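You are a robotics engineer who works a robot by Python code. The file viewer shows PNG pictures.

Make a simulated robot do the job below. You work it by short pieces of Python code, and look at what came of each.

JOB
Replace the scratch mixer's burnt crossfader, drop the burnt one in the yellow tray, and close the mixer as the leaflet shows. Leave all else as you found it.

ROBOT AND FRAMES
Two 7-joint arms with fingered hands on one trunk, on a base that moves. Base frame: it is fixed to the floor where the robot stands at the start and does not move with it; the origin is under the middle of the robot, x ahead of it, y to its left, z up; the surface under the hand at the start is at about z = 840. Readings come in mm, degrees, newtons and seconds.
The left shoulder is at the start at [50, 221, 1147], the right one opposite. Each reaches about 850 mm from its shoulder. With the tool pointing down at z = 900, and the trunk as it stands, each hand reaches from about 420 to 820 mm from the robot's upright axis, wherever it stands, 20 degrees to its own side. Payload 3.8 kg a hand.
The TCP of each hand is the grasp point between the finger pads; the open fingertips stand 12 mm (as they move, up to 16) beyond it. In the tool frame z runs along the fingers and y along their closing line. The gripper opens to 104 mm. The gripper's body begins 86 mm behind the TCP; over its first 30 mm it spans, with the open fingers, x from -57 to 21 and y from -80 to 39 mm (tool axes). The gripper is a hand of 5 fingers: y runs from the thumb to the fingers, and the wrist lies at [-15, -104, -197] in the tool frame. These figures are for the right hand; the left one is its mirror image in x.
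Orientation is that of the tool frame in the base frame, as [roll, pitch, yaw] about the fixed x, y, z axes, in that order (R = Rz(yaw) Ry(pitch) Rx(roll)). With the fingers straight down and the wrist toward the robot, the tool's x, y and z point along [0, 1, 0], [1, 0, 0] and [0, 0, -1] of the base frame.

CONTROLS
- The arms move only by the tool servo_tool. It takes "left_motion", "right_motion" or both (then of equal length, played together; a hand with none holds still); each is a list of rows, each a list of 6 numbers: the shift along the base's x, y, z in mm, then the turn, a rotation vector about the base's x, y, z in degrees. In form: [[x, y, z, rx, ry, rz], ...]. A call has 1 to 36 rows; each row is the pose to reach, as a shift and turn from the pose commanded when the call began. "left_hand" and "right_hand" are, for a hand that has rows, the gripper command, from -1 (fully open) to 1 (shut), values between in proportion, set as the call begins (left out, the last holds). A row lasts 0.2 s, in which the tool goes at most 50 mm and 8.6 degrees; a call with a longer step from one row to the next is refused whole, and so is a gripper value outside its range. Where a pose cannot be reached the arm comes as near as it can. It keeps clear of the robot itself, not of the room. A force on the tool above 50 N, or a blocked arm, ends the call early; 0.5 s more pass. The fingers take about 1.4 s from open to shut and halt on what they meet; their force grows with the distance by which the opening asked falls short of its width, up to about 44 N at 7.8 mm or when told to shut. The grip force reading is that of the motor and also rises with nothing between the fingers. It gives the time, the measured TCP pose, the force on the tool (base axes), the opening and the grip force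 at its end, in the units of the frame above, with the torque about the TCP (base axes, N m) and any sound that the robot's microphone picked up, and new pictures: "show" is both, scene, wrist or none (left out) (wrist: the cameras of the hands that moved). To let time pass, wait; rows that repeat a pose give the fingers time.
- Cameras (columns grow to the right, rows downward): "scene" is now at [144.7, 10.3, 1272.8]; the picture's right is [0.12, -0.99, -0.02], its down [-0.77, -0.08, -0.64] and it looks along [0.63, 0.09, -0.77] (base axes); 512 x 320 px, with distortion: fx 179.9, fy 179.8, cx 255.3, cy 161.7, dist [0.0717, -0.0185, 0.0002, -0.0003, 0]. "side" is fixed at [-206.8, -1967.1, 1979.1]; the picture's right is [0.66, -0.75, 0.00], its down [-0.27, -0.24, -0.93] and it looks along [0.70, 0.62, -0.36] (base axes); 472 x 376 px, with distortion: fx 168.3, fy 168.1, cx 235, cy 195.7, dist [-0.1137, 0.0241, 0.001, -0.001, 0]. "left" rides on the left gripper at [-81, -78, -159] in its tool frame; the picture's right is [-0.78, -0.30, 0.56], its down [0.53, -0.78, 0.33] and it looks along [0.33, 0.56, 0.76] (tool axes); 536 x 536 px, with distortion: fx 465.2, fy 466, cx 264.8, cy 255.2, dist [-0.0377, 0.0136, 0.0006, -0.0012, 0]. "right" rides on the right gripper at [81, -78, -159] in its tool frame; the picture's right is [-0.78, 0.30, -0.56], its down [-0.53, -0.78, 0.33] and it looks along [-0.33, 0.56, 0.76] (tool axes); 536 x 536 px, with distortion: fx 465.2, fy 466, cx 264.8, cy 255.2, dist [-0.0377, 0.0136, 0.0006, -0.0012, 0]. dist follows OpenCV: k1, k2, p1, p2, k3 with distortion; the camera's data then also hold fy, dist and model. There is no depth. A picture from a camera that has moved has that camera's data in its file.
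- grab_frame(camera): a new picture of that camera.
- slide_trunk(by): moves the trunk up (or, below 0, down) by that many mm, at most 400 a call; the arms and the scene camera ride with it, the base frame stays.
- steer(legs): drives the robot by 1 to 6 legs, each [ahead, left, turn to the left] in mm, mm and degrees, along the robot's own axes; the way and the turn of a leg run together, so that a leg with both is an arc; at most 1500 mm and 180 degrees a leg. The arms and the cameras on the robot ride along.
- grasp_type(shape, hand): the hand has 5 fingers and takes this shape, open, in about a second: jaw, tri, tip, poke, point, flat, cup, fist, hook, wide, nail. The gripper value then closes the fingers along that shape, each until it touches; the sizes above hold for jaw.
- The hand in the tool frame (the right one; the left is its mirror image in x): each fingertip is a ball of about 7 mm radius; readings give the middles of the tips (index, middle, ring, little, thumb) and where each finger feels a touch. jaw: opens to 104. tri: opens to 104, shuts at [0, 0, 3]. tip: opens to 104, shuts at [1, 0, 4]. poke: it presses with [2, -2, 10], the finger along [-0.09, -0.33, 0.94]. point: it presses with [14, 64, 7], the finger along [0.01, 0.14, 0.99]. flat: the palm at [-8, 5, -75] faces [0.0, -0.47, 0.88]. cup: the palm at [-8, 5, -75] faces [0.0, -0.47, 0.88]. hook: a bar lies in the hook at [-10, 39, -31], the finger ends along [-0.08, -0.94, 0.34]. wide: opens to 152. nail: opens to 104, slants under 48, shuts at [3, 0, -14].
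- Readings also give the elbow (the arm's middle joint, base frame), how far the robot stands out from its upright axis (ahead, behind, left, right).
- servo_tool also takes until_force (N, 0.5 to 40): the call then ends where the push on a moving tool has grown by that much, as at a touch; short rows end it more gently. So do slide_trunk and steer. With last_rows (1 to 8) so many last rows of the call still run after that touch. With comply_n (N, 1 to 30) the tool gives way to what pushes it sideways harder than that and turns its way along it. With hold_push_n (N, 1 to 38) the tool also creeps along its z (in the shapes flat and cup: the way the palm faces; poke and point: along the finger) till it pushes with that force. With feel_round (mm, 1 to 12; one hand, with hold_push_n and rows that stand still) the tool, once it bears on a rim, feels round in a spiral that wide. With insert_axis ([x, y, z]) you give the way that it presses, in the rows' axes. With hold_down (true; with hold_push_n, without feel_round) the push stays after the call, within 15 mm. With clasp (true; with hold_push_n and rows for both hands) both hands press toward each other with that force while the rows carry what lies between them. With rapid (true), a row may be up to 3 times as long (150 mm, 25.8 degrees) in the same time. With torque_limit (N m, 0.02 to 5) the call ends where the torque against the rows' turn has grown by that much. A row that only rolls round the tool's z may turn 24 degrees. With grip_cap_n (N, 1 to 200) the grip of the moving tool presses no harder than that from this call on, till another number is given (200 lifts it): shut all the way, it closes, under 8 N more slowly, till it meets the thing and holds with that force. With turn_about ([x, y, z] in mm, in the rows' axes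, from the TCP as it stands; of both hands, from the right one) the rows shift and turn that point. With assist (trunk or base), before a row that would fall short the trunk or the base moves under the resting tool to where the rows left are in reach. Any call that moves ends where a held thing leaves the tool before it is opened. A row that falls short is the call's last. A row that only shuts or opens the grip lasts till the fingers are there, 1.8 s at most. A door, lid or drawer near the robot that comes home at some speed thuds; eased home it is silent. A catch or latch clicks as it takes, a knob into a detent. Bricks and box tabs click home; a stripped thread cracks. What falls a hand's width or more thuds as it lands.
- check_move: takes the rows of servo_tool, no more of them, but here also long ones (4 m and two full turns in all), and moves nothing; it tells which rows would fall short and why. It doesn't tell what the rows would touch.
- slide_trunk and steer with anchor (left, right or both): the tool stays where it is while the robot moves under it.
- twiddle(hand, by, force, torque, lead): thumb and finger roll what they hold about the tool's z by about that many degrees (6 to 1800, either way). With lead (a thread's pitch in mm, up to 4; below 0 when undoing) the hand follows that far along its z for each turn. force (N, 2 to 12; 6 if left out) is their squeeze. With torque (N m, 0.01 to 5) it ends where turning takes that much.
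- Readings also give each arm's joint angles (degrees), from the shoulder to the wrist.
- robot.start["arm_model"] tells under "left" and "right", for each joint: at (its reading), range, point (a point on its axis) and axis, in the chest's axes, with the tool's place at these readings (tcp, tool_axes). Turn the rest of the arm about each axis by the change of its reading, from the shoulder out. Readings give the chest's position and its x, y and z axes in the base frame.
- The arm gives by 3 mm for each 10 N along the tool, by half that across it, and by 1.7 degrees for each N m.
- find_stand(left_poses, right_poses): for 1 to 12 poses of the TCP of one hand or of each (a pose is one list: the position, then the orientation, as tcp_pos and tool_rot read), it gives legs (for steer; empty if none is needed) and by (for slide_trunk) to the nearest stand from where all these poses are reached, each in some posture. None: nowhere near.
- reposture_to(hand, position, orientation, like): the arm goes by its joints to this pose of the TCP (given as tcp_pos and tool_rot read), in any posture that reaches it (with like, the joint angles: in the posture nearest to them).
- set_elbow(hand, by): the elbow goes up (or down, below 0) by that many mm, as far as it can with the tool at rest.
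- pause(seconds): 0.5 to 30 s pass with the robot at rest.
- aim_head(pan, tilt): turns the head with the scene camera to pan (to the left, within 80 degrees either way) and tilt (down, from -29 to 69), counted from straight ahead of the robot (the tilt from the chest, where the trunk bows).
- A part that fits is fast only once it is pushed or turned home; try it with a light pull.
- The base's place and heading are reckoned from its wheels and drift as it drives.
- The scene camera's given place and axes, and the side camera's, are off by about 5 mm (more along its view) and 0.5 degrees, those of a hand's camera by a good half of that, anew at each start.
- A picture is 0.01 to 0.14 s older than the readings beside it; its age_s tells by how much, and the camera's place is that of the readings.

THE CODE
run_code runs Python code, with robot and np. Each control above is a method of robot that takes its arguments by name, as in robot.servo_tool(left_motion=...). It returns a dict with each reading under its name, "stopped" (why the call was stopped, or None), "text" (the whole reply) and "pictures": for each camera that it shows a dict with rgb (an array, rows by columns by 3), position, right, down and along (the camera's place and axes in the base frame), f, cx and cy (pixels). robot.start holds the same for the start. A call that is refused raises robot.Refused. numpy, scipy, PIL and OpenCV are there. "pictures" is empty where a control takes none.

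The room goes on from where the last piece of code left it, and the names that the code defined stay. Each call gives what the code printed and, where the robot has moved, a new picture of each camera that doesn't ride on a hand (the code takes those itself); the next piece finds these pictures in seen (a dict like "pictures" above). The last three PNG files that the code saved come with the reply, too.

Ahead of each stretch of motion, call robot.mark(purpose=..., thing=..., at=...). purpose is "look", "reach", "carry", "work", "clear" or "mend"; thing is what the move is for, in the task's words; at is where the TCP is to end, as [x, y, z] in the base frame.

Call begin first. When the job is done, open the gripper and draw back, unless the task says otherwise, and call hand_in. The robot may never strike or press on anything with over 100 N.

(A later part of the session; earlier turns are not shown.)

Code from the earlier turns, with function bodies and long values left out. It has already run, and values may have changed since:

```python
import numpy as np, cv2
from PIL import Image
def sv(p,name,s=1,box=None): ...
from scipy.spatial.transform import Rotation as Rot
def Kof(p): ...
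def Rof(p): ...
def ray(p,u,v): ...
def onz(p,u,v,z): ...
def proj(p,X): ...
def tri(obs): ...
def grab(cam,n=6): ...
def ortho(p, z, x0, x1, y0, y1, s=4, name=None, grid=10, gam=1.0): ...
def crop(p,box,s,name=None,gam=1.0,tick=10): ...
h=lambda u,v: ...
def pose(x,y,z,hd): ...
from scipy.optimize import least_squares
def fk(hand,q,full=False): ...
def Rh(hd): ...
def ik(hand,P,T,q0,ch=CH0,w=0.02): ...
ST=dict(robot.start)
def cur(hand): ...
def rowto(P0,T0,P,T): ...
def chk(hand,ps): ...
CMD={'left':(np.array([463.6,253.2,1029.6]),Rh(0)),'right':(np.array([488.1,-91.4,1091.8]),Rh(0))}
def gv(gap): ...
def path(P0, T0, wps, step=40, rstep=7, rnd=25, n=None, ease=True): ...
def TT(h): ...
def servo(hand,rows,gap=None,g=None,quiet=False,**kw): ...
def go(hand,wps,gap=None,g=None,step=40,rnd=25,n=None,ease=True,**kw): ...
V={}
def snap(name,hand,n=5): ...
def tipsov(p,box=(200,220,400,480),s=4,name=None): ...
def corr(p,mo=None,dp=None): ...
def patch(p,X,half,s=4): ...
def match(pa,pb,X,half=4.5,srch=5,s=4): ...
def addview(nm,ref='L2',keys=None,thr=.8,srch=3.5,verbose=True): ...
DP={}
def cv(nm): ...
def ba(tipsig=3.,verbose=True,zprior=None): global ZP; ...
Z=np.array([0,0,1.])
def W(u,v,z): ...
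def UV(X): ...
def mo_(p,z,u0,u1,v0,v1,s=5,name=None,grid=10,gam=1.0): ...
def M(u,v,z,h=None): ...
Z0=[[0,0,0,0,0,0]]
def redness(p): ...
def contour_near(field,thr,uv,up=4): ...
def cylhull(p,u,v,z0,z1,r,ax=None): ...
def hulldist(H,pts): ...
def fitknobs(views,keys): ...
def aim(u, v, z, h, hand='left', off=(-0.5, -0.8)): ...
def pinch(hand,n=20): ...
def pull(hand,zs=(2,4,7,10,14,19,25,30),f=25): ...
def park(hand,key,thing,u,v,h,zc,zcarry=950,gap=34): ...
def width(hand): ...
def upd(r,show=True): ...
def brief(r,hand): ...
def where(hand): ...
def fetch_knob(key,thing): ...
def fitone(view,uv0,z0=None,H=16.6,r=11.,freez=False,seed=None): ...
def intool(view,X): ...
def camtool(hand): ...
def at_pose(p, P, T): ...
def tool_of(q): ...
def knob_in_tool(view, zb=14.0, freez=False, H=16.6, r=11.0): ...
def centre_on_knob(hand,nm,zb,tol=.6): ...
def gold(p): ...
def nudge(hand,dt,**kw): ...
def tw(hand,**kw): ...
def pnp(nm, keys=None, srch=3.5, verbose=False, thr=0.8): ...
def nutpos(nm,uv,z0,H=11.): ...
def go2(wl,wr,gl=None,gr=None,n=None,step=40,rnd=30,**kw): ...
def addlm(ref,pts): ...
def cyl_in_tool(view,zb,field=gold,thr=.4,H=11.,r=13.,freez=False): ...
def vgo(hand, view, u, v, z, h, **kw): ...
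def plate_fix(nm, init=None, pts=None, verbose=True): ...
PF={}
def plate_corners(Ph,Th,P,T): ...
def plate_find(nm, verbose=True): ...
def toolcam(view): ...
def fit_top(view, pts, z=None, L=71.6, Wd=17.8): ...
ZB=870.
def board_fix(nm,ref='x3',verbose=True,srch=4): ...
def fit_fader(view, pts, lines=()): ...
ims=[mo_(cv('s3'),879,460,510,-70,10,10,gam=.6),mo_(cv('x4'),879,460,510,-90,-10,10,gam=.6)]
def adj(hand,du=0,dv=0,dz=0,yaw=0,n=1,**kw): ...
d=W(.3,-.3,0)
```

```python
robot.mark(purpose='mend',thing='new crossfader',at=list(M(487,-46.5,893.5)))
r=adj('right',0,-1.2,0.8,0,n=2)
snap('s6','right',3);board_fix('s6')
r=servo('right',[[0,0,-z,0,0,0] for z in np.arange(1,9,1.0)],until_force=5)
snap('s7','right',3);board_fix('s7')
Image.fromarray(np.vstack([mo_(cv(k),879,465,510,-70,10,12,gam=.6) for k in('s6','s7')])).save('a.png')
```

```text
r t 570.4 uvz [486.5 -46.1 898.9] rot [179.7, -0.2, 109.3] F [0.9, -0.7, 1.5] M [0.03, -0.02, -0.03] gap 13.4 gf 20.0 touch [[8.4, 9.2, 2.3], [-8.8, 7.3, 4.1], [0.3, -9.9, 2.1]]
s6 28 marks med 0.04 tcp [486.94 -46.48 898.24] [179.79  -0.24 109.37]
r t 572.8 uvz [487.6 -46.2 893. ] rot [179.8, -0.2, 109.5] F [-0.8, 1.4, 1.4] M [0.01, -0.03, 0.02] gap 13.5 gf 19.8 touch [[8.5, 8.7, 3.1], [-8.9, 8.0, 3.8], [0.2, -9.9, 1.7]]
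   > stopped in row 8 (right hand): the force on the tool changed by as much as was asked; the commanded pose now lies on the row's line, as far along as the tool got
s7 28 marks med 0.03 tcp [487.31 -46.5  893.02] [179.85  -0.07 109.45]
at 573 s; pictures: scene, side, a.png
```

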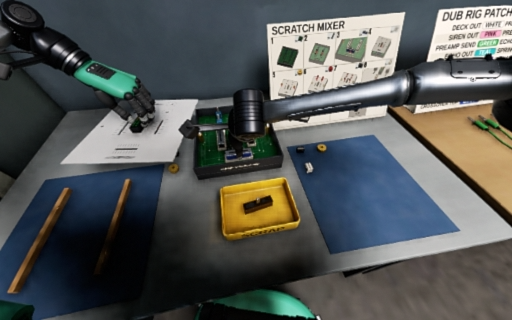

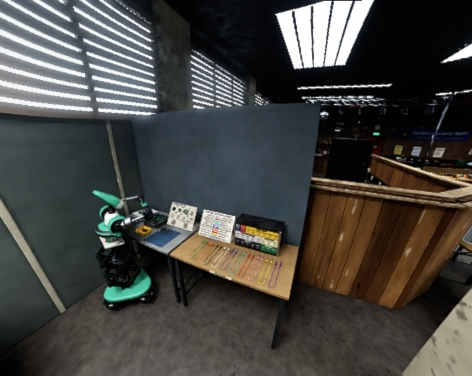

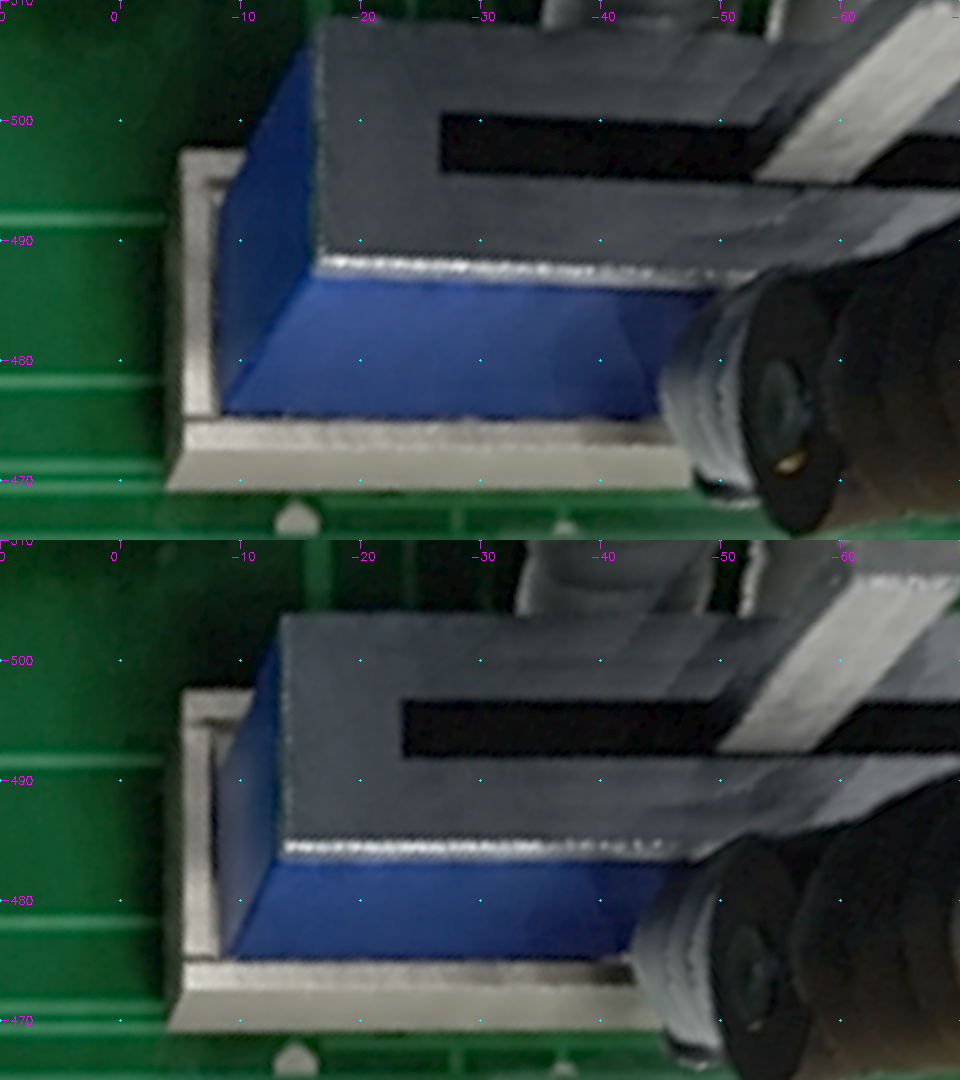

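```python
robot.mark(purpose='work',thing='new crossfader',at=list(M(487,-46,892.5)))
r=servo('right',[[0,0,-z,0,0,0] for z in (1,2,3,4,4.5,4.5,4.5)])
snap('s8','right',3);board_fix('s8')
Image.fromarray(np.vstack([mo_(cv(k),896,465,505,-70,10,12,gam=.5) for k in('x2','s8')])).save('a.png')
```

```text
r t 574.4 uvz [486.8 -45.7 891.9] rot [179.6, -0.1, 109.5] F [-0.09, -0.03, 7.68] M [0.02, -0.01, 0.0] gap 13.7 gf 19.6 touch [[9.4, 8.8, 2.5], [-8.6, 8.4, 3.7], [-0.7, -10.6, 2.2]]
s8 28 marks med 0.04 tcp [487.43 -46.24 892.16] [179.62  -0.11 109.39]
at 574 s; pictures: scene, side, a.png
```

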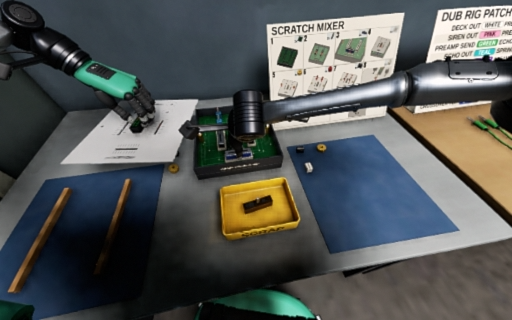

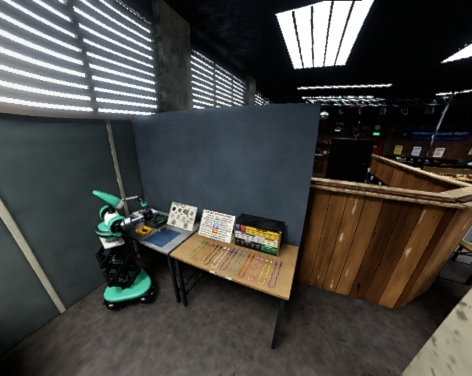

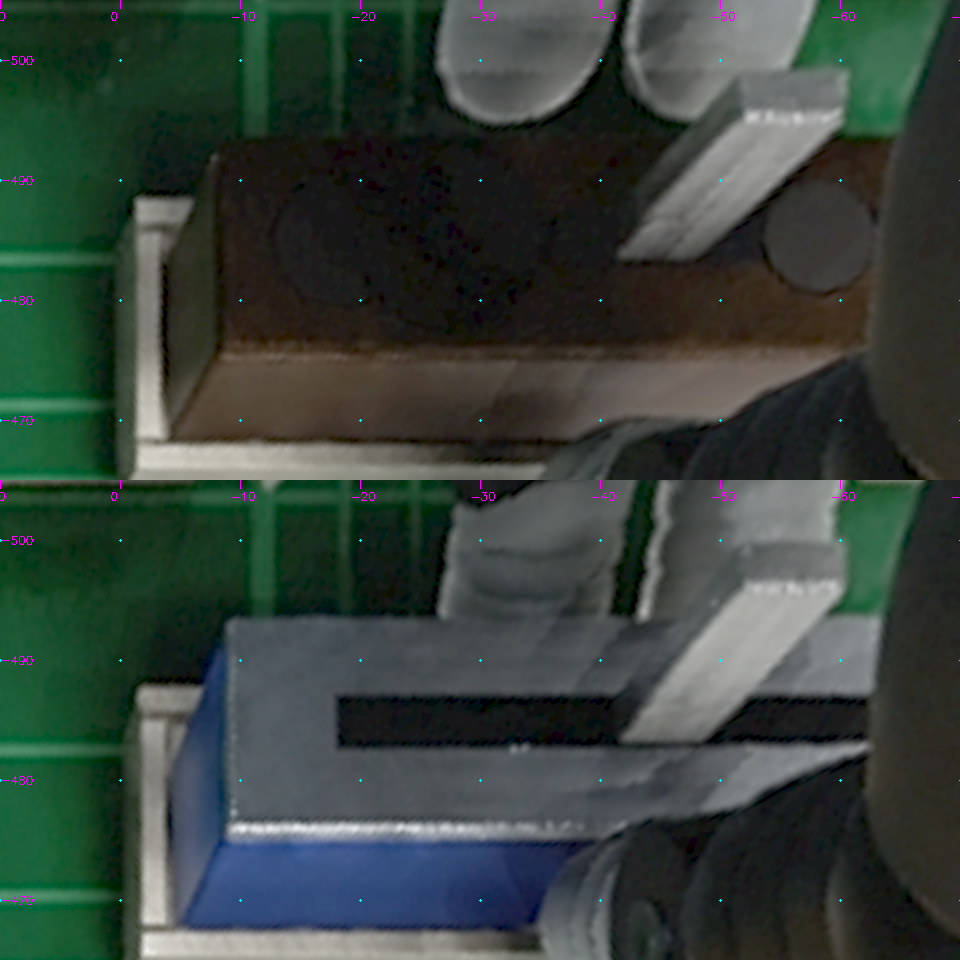

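```python
r=servo('right',[[0,0,-z,0,0,0] for z in (1.5,3,4,4,4)])
snap('s9','right',3);board_fix('s9')
r=servo('right',[[0,0,z,0,0,0] for z in (3,6,8,9.5,9.5,9.5)])
snap('s10','right',3);board_fix('s10')
Image.fromarray(np.vstack([mo_(cv(k),896,465,505,-70,10,12,gam=.5) for k in('s9','s10')])).save('a.png')
```

```text
r t 575.5 uvz [486.7 -45.7 891.4] rot [179.5, -0.2, 109.5] F [-0.79, -0.22, 14.28] M [-0.06, 0.02, -0.04] gap 13.8 gf 20.0 touch [[8.9, 8.2, 2.5], [-9.5, 8.0, 2.3], [-0.4, -10.5, 1.2]]
s9 28 marks med 0.03 tcp [487.36 -46.25 891.83] [179.48  -0.18 109.43]
r t 576.9 uvz [488.1 -46.3 893.2] rot [179.8, 0.1, 109.6] F [0.83, 0.56, -0.21] M [-0.03, 0.0, -0.03] gap 13.4 gf 20.0 touch [[9.3, 7.7, 3.1], [-8.8, 7.7, 4.6], [-0.7, -10.0, 1.6]]
s10 28 marks med 0.05 tcp [487.57 -46.49 893.12] [179.84  -0.07 109.41]
at 577 s; pictures: scene, side, a.png
```

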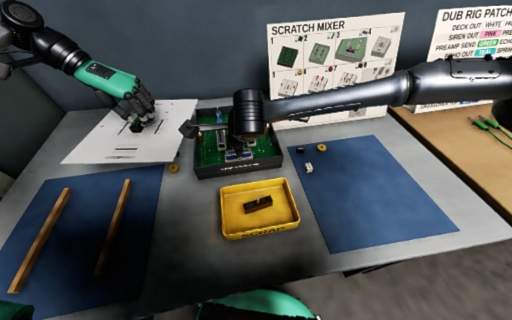

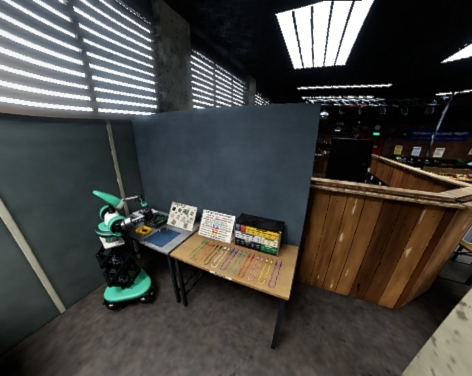

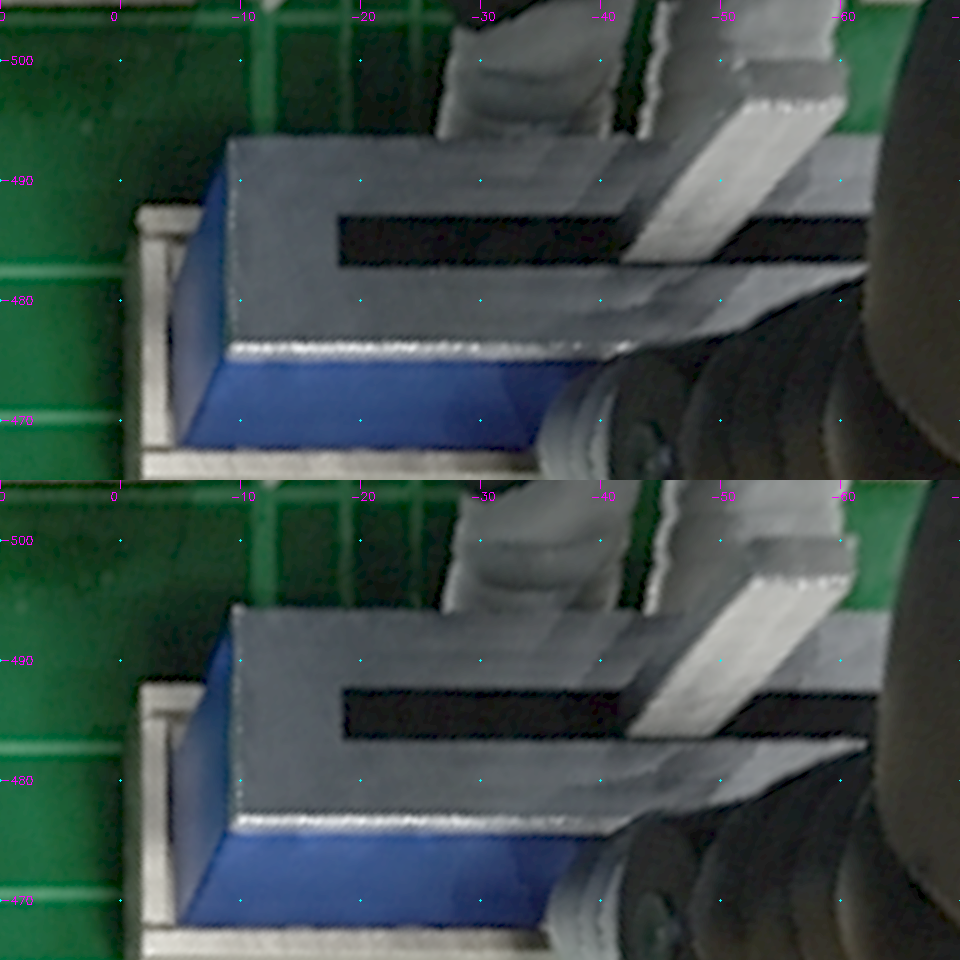

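```python
def watch(nm='plw'):
    snap(nm,'left',1)
    o=plate_find(nm,verbose=False);print('   plate at t',ST['clock'],'home',UV(o[0]).round(1),Rot.from_matrix(o[1]).as_euler('xyz',degrees=True).round(1),'gf',ST['left_finger_force']);return o
watch()
d=W(0,.6,0)
r=servo('right',[[d[0],d[1],-z,0,0,0] for z in (1.5,3,3)]);watch()
robot.mark(purpose='clear',thing='new crossfader',at=list(M(480,-285,960)))
r=servo('right',Z0,gap=28);watch()
snap('s11','right',3);board_fix('s11')
P=UV(CMD['right'][0])
r=go('right',[M(P[0],P[1],960),M(485,-285,960,16.7)],rnd=25,step=30);watch()
upd(robot.grasp_type(shape='tip',hand='right'),False);watch()
Image.fromarray(np.vstack([mo_(cv(k),896,465,505,-70,10,12,gam=.5) for k in('x2','s11')])).save('a.png')
snap('Rw3','right',3);sv(V['Rw3'],'b.png',2)
S=grab('scene',8);crop(S,(170,85,300,190),9,'c.png',gam=.7)
```

```text
plate at t 576.9 home [571.5 -47.2 917.5] [179.2  -3.8  11.5] gf 31.9
r t 577.6 uvz [487.2 -46.4 892.5] rot [179.6, 0.0, 109.5] F [0.6, -1.2, 4.6] M [-0.05, 0.02, -0.03] gap 13.4 gf 20.0 touch [[8.6, 7.8, 2.1], [-9.5, 7.5, 3.7], [0.1, -9.4, 1.7]]
   plate at t 577.6 home [571.9 -47.3 917.4] [179.3  -3.8  10.9] gf 32.4
r t 579.6 uvz [487.5 -46.  892.2] rot [179.8, -0.2, 109.5] F [0.2, -0.03, 0.59] M [0.01, 0.01, 0.02] gap 28.1 gf 0.1 touch []
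   plate at t 579.6 home [572.1 -47.2 917.5] [179.3  -3.8  10.5] gf 32.2
s11 27 marks med 0.04 tcp [487.59 -45.62 892.07] [179.84  -0.13 109.42]
r t 582.7 uvz [ 484.  -284.9  959.6] rot [179.9, -0.2, 107.2] F [0.1, 0.2, -0.4] M [0.01, 0.03, 0.0] gap 28.8 gf 0.1 touch []
   plate at t 582.7 home [572.  -47.2 917.5] [179.2  -4.   10.7] gf 32.0
   plate at t 583.6 home [572.  -47.2 917.5] [179.2  -4.   10.7] gf 31.8
at 586 s; pictures: scene, side, a.png, b.png, c.png
```

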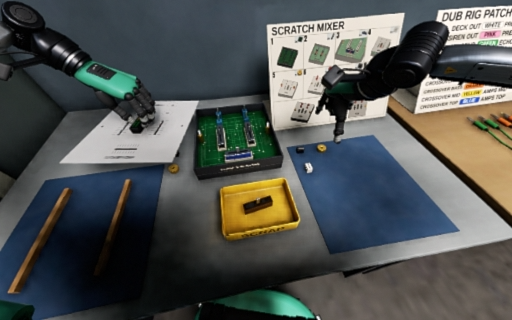

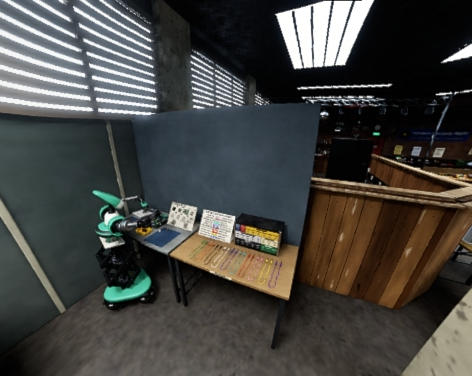

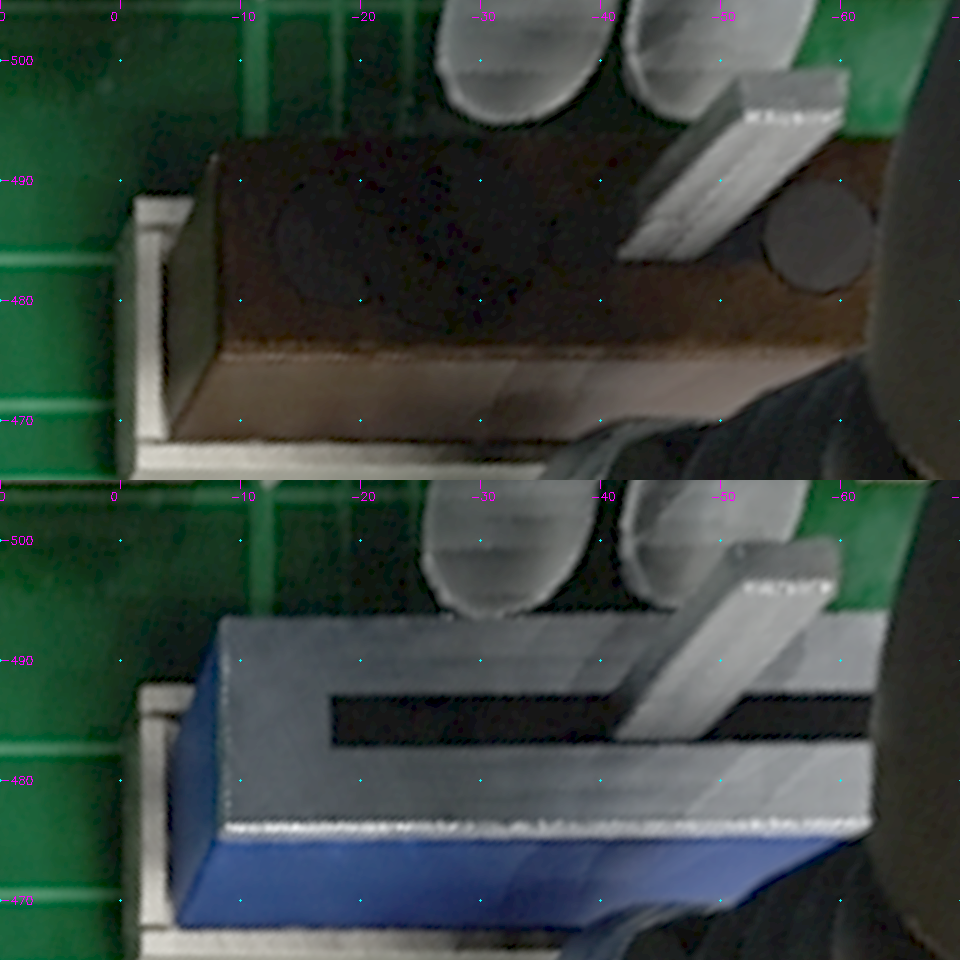

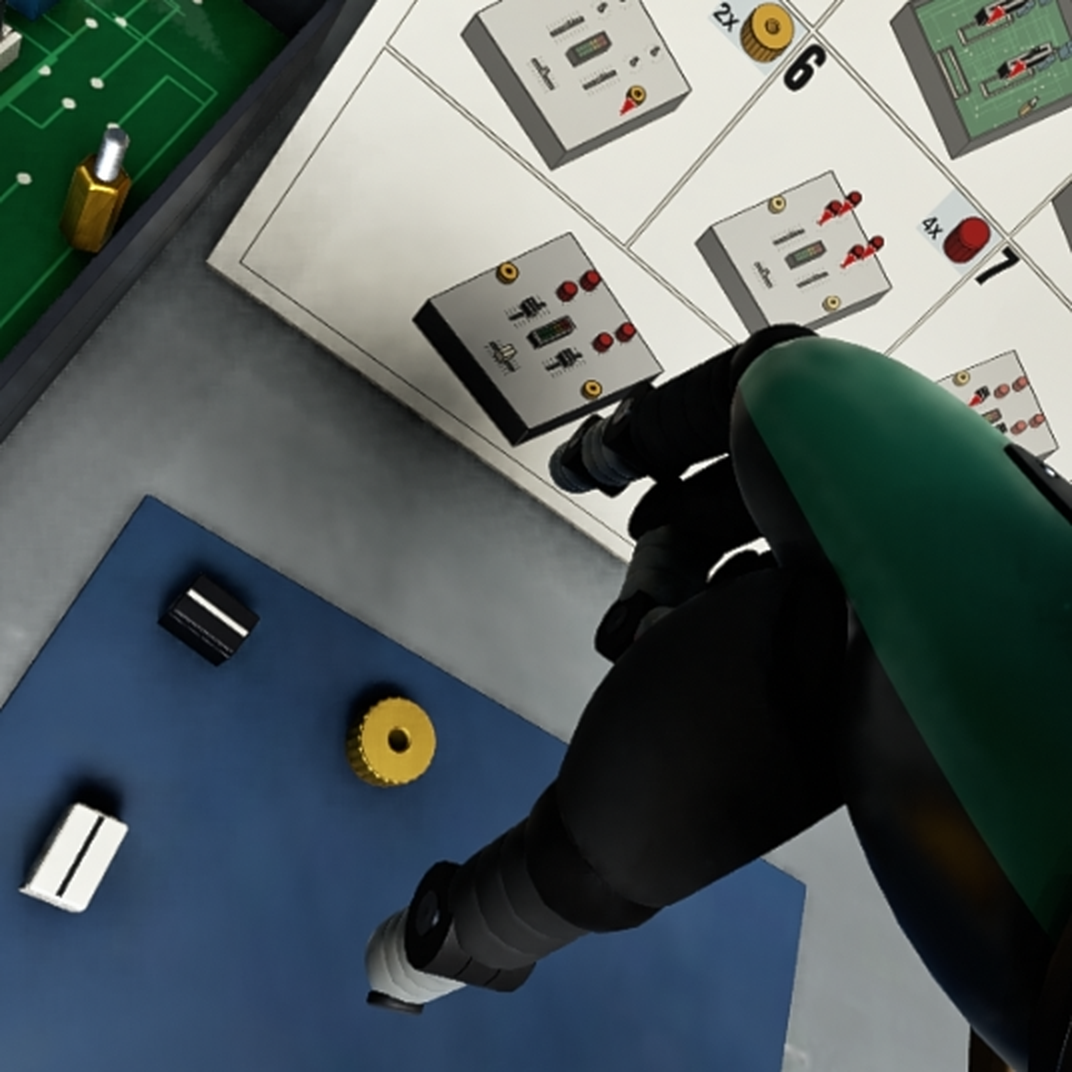

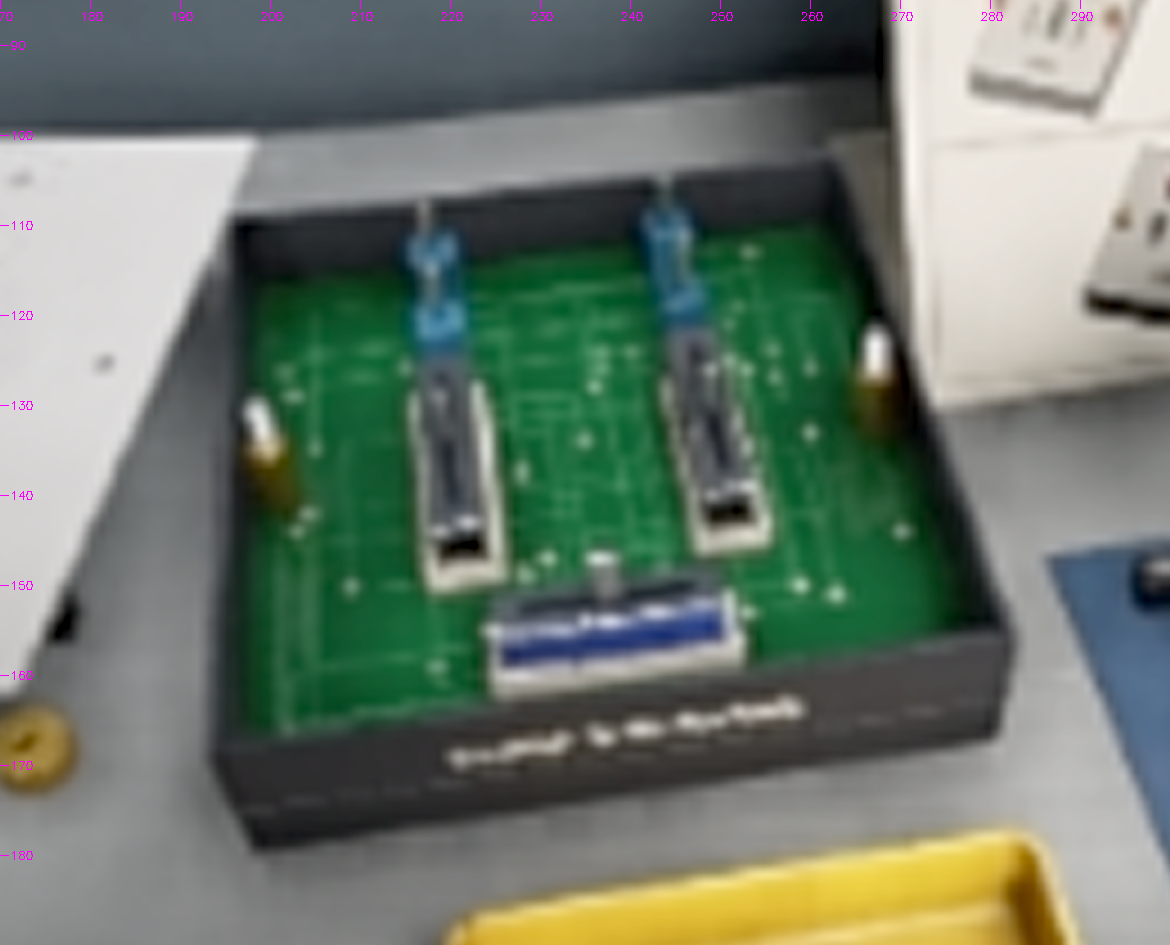

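```python
Ph,Th=watch()
robot.mark(purpose='carry',thing='mixer faceplate',at=list(Ph))
r=go('left',[(*(Ph+Z*44),Th),(*(Ph+Z*20),Th)],rnd=15,step=20); assert not r['stopped']
Ph,Th=watch('pm0');snap('pm0','left',3);sv(V['pm0'],'a.png',2)
snap('Rw4','right',3);Image.fromarray(np.hstack([crop(V[k],(0,0,160,200),5,gam=.7) for k in('Rw3','Rw4')])).save('b.png')
print(plate_corners(Ph,Th,*cur('left')))
```

```text
plate at t 583.6 home [571.9 -47.1 917.6] [178.9  -4.5  11.5] gf 31.8
l t 592.7 uvz [572.4 -47.9 936.8] rot [178.5, -4.5, 11.6] F [0.3, 0.3, -5.0] M [0.03, -0.04, 0.01] gap 11.7 gf 32.1 touch [[-7.4, 9.4, 4.0], [9.1, 8.0, 3.4], [27.2, 6.0, -0.8], [-0.8, -13.4, 3.2]]
   plate at t 592.7 home [571.9 -47.1 917.8] [179.2  -4.6  11.4] gf 32.1
[[ 445.1 -165.7  923.1]
 [ 444.7   74.2  920.2]
 [ 704.2   74.8  919.5]
 [ 704.6 -165.2  922.4]]
at 595 s; pictures: scene, side, a.png, b.png
```

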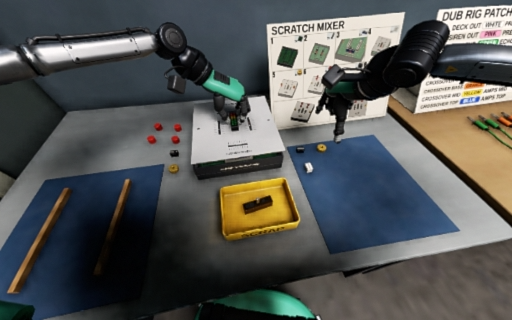

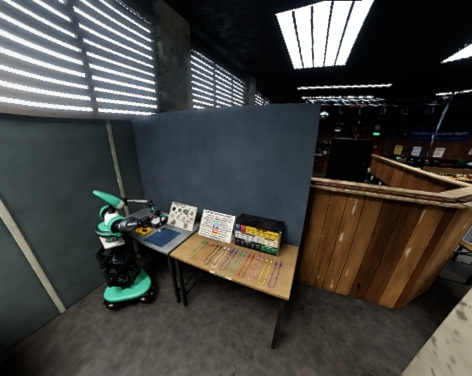

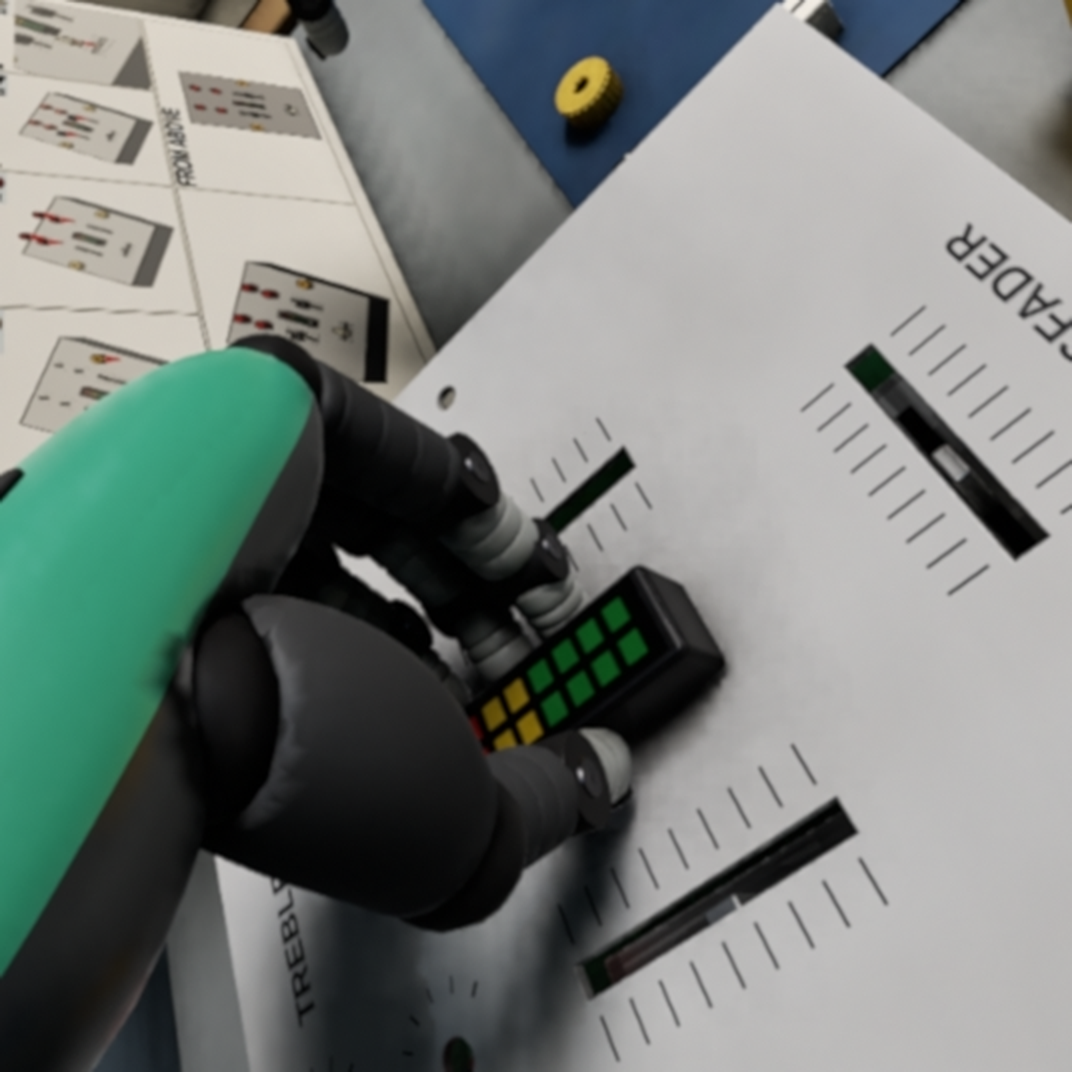

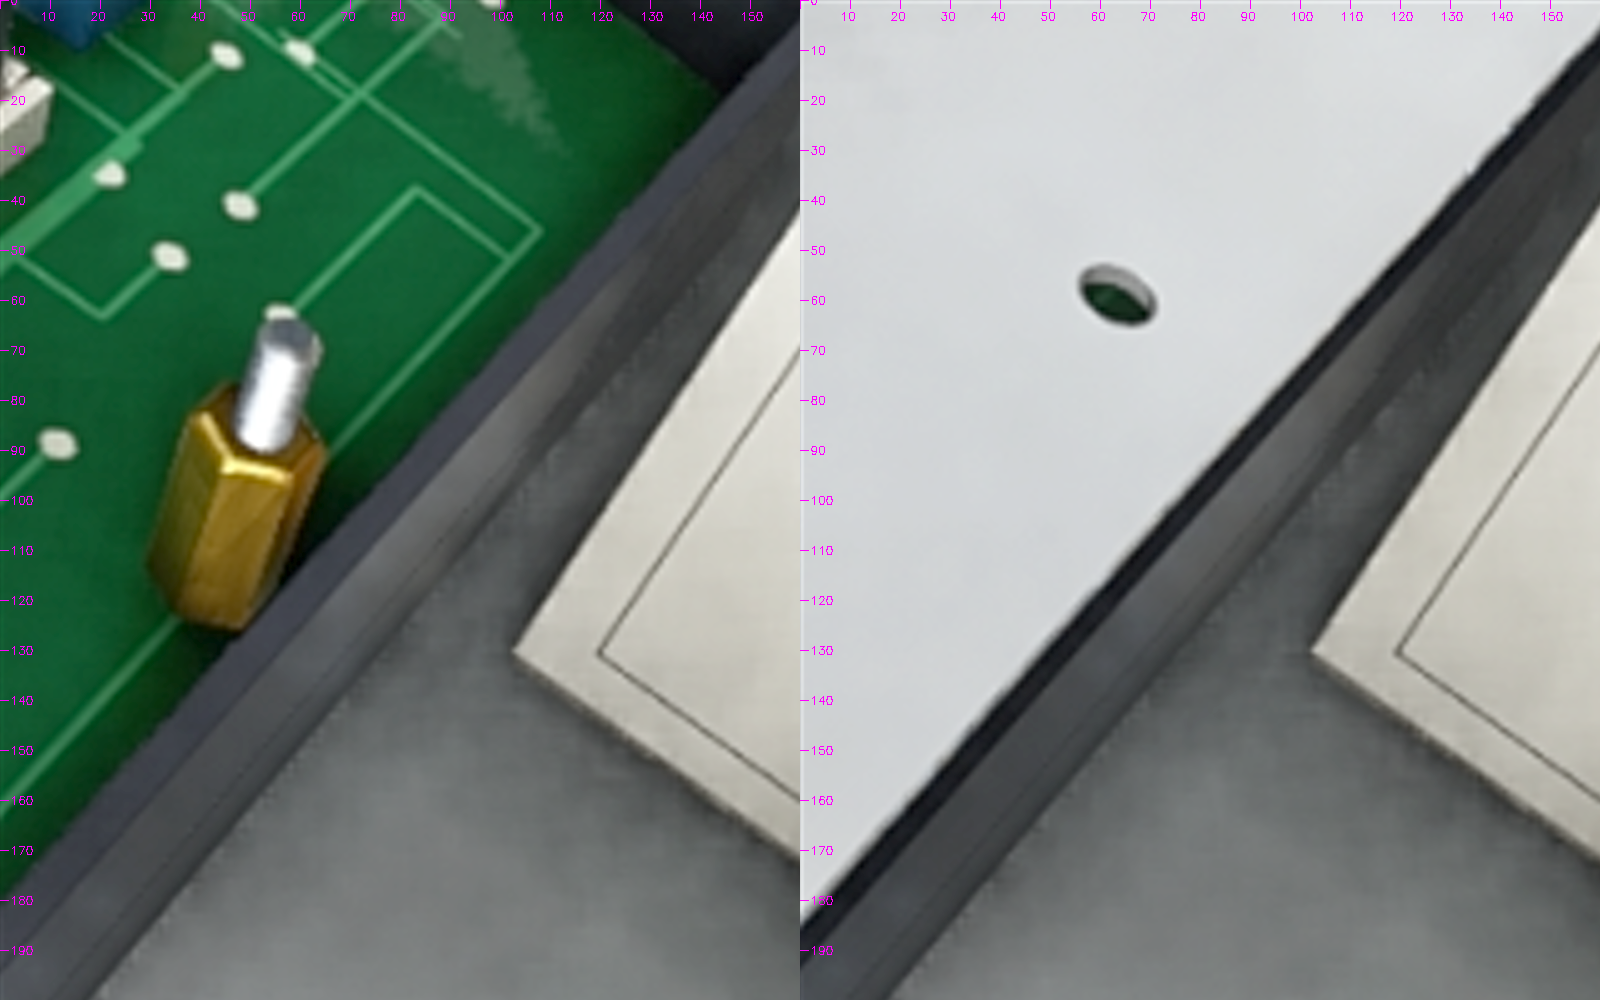

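```python
zs=915.3-19.3
a=mo_(PF['pm0'],zs,470,505,-70,-20,14,gam=.7,grid=5);b=mo_(PF['pm0'],zs,552,587,-25,25,14,gam=.6,grid=5)
a0=mo_(cv('pl1'),915.3,470,505,-70,-20,14,gam=.7,grid=5);b0=mo_(cv('pl1'),915.3,552,587,-25,25,14,gam=.6,grid=5)
Image.fromarray(np.vstack([np.hstack([a,b]),np.hstack([a0,b0])])).save('a.png')
print('stud top',UV(onz(cv('Rw3'),57.5,67,912.8)).round(1),'stud foot',UV(onz(cv('Rw3'),53,85.5,900.3)).round(1),'hole',UV(onz(cv('Rw3'),63.5,59,922.3)).round(1))
```

```text
stud top [ 575.8 -146.2  912.8] stud foot [ 574.1 -147.7  900.3] hole [ 574.3 -148.2  922.3]
at 595 s; pictures: a.png
```

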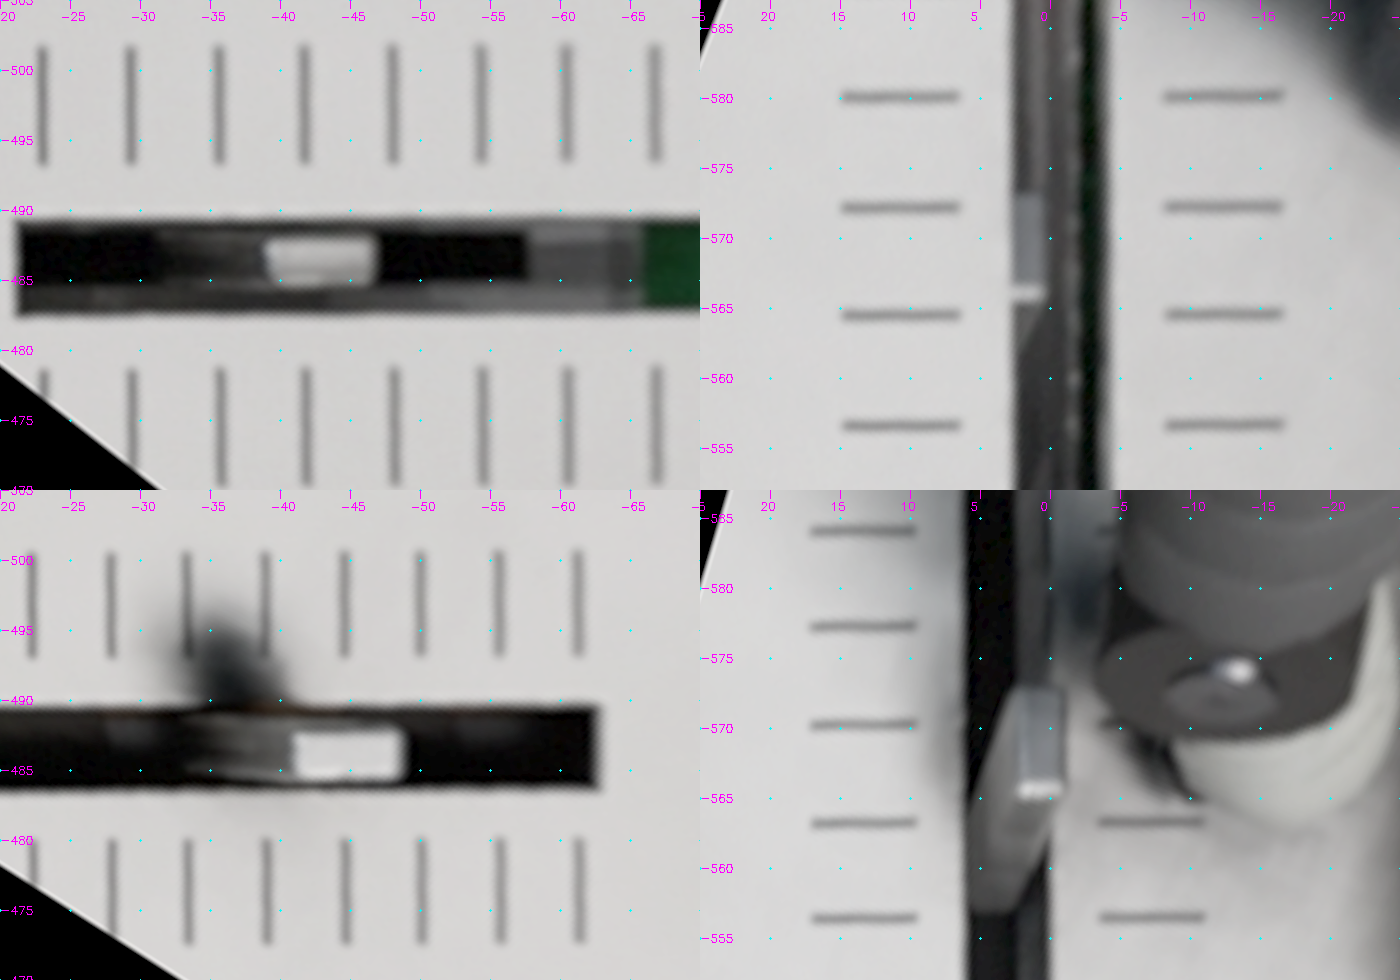

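```python
rv=np.degrees(Rot.from_matrix(Th@cur('left')[1].T).as_rotvec());print(rv.round(2))
d=W(.3,1.7,0)
rows=[[d[0],d[1],-1.,*rv],[d[0],d[1],-2.,*rv]]+[[d[0],d[1],-z,*rv] for z in np.arange(3.2,24,1.4)]
r=servo('left',[[float(x) for x in q] for q in rows],until_force=3.5)
Ph,Th=watch('pm1');snap('pm1','left',3);sv(V['pm1'],'a.png',2)
snap('Rw5','right',3);crop(V['Rw5'],(0,0,160,200),5,'b.png',gam=.7)
print(plate_corners(Ph,Th,*cur('left')))
```

```text
[ 0.71  0.04 -0.12]
l t 598.7 uvz [572.2 -48.  932.9] rot [179.3, -4.5, 11.2] F [-0.2, 0.2, -4.0] M [-0.01, 0.02, 0.04] gap 11.7 gf 32.0 touch [[-5.8, 10.1, 3.7], [9.0, 8.2, 4.0], [25.6, 6.7, -0.2], [-1.6, -12.6, 2.7]]
   > stopped in row 7 (left hand): the force on the tool changed by as much as was asked; the commanded pose now lies on the row's line, as far along as the tool got
   plate at t 598.7 home [572.  -46.8 917.6] [179.1  -3.5   9.6] gf 32.0
[[ 448.4 -169.2  915.4]
 [ 441.6   70.7  915.5]
 [ 700.9   78.1  920. ]
 [ 707.8 -161.8  919.9]]
at 601 s; pictures: scene, side, a.png, b.png
```

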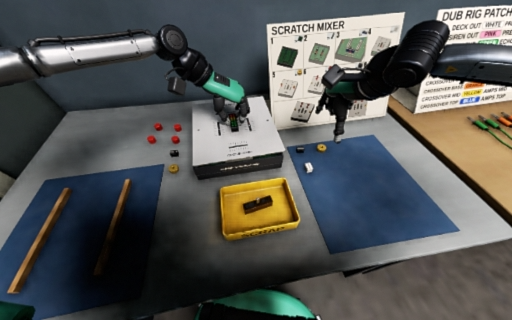

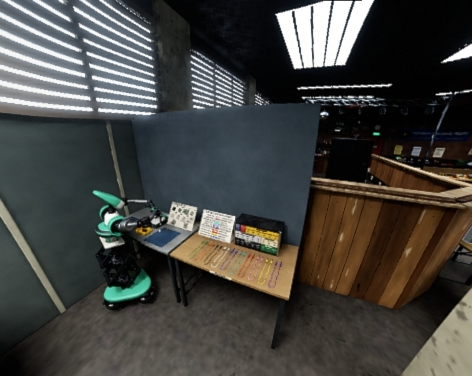

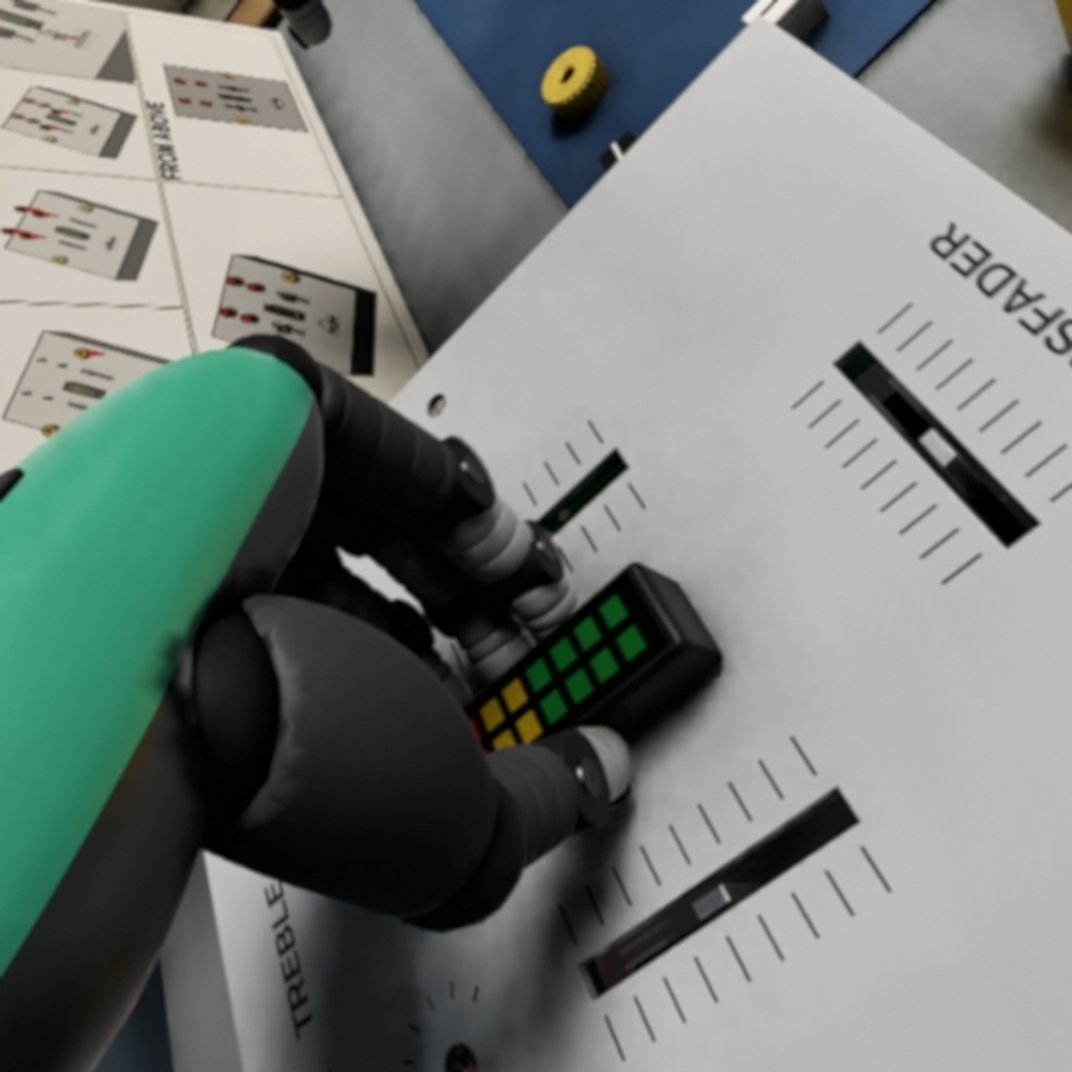

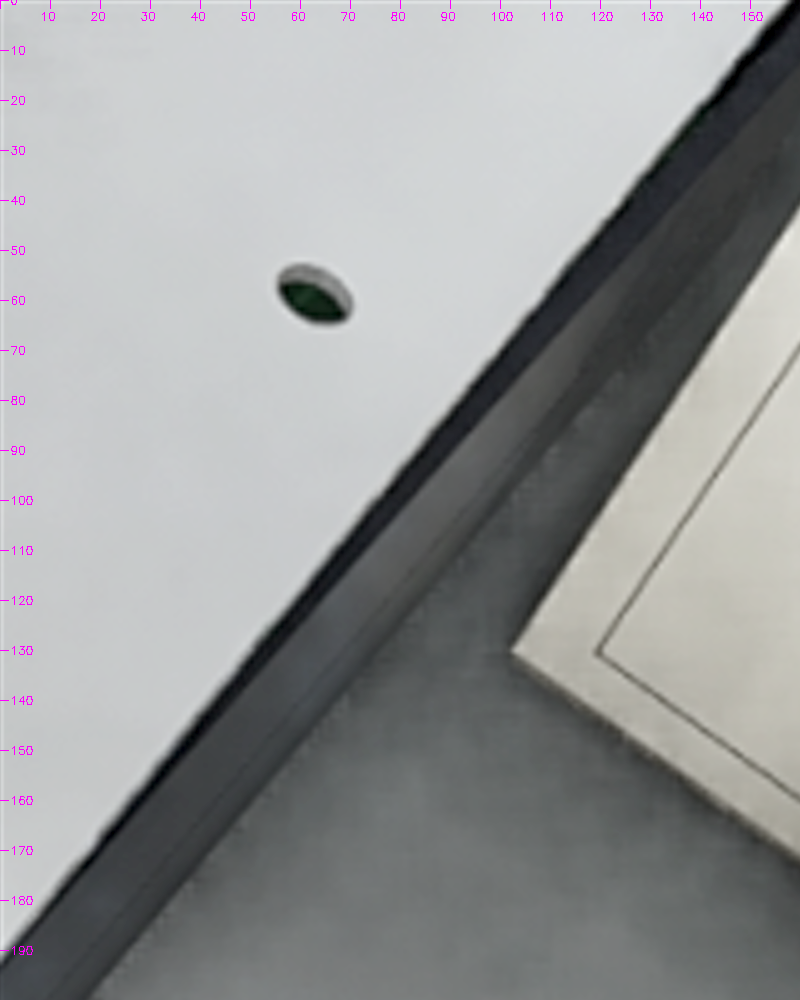

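```python
def stems(nm,lift):
    zs=915.3-lift
    a=mo_(PF[nm],zs,470,505,-70,-20,14,gam=.7,grid=5);b=mo_(PF[nm],zs,552,587,-25,25,14,gam=.6,grid=5);c=mo_(PF[nm],zs,620,655,-17,18,14,gam=.6,grid=5)
    return np.hstack([a,b,c])
Image.fromarray(stems('pm1',15)).save('a.png')
print('hole',UV(onz(cv('Rw3'),63,59,917.6)).round(1),'stud',UV(onz(cv('Rw3'),57.5,67,915)).round(1))
print(CMD['left'][0],UV(CMD['left'][0]))
```

```text
hole [ 578.2 -146.7  917.6] stud [ 573.9 -146.8  915. ]
[562.3 116.5 932.9] [572.23212457 -47.99932921 932.9       ]
at 601 s; pictures: a.png
```

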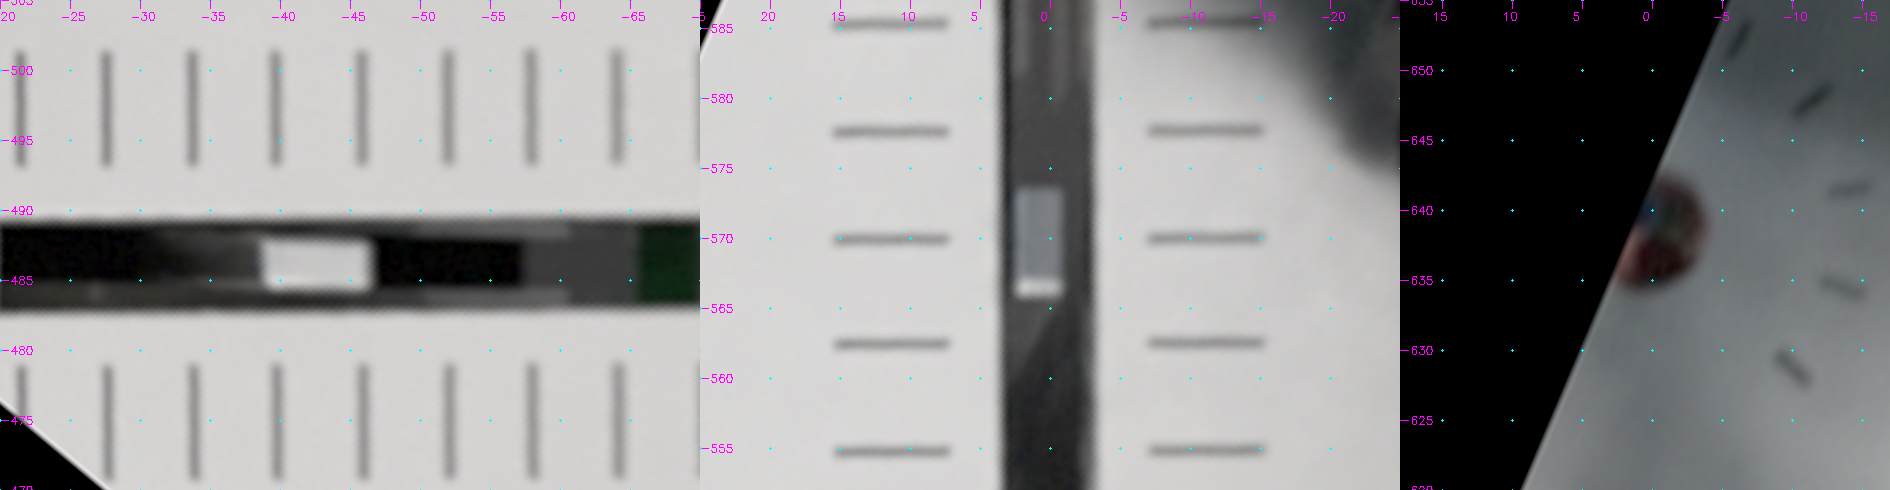

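```python
robot.mark(purpose='mend',thing='mixer faceplate',at=list(Ph))
r=adj('left',-.4,.1,1.2,-1.5,n=2)
snap('pm2','left',2);Ph,Th=plate_fix('pm2',init=PF['pm1']);print(plate_corners(Ph,Th,*cur('left')))
Image.fromarray(stems('pm2',16)).save('a.png')
snap('Rw6','right',2);crop(V['Rw6'],(30,30,110,100),8,'b.png',gam=.7)
```

```text
l t 601.6 uvz [572.7 -45.8 934.8] rot [179.4, -4.5, 9.8] F [-0.7, -0.1, -4.5] M [-0.01, -0.02, 0.03] gap 12.2 gf 32.1 touch [[-4.9, 10.4, 3.4], [8.3, 8.6, 4.3], [26.2, 5.8, 0.1], [-0.2, -12.7, 2.6]]
pm2 26 marks, med 0.09 home tcp [571.19 -46.57 917.83] rot [178.79  -3.75   9.22]
[[ 447.5 -165.   916.4]
 [ 444.9   75.   918.5]
 [ 704.3   77.8  922.2]
 [ 707.  -162.2  920.1]]
at 603 s; pictures: scene, side, a.png, b.png
```

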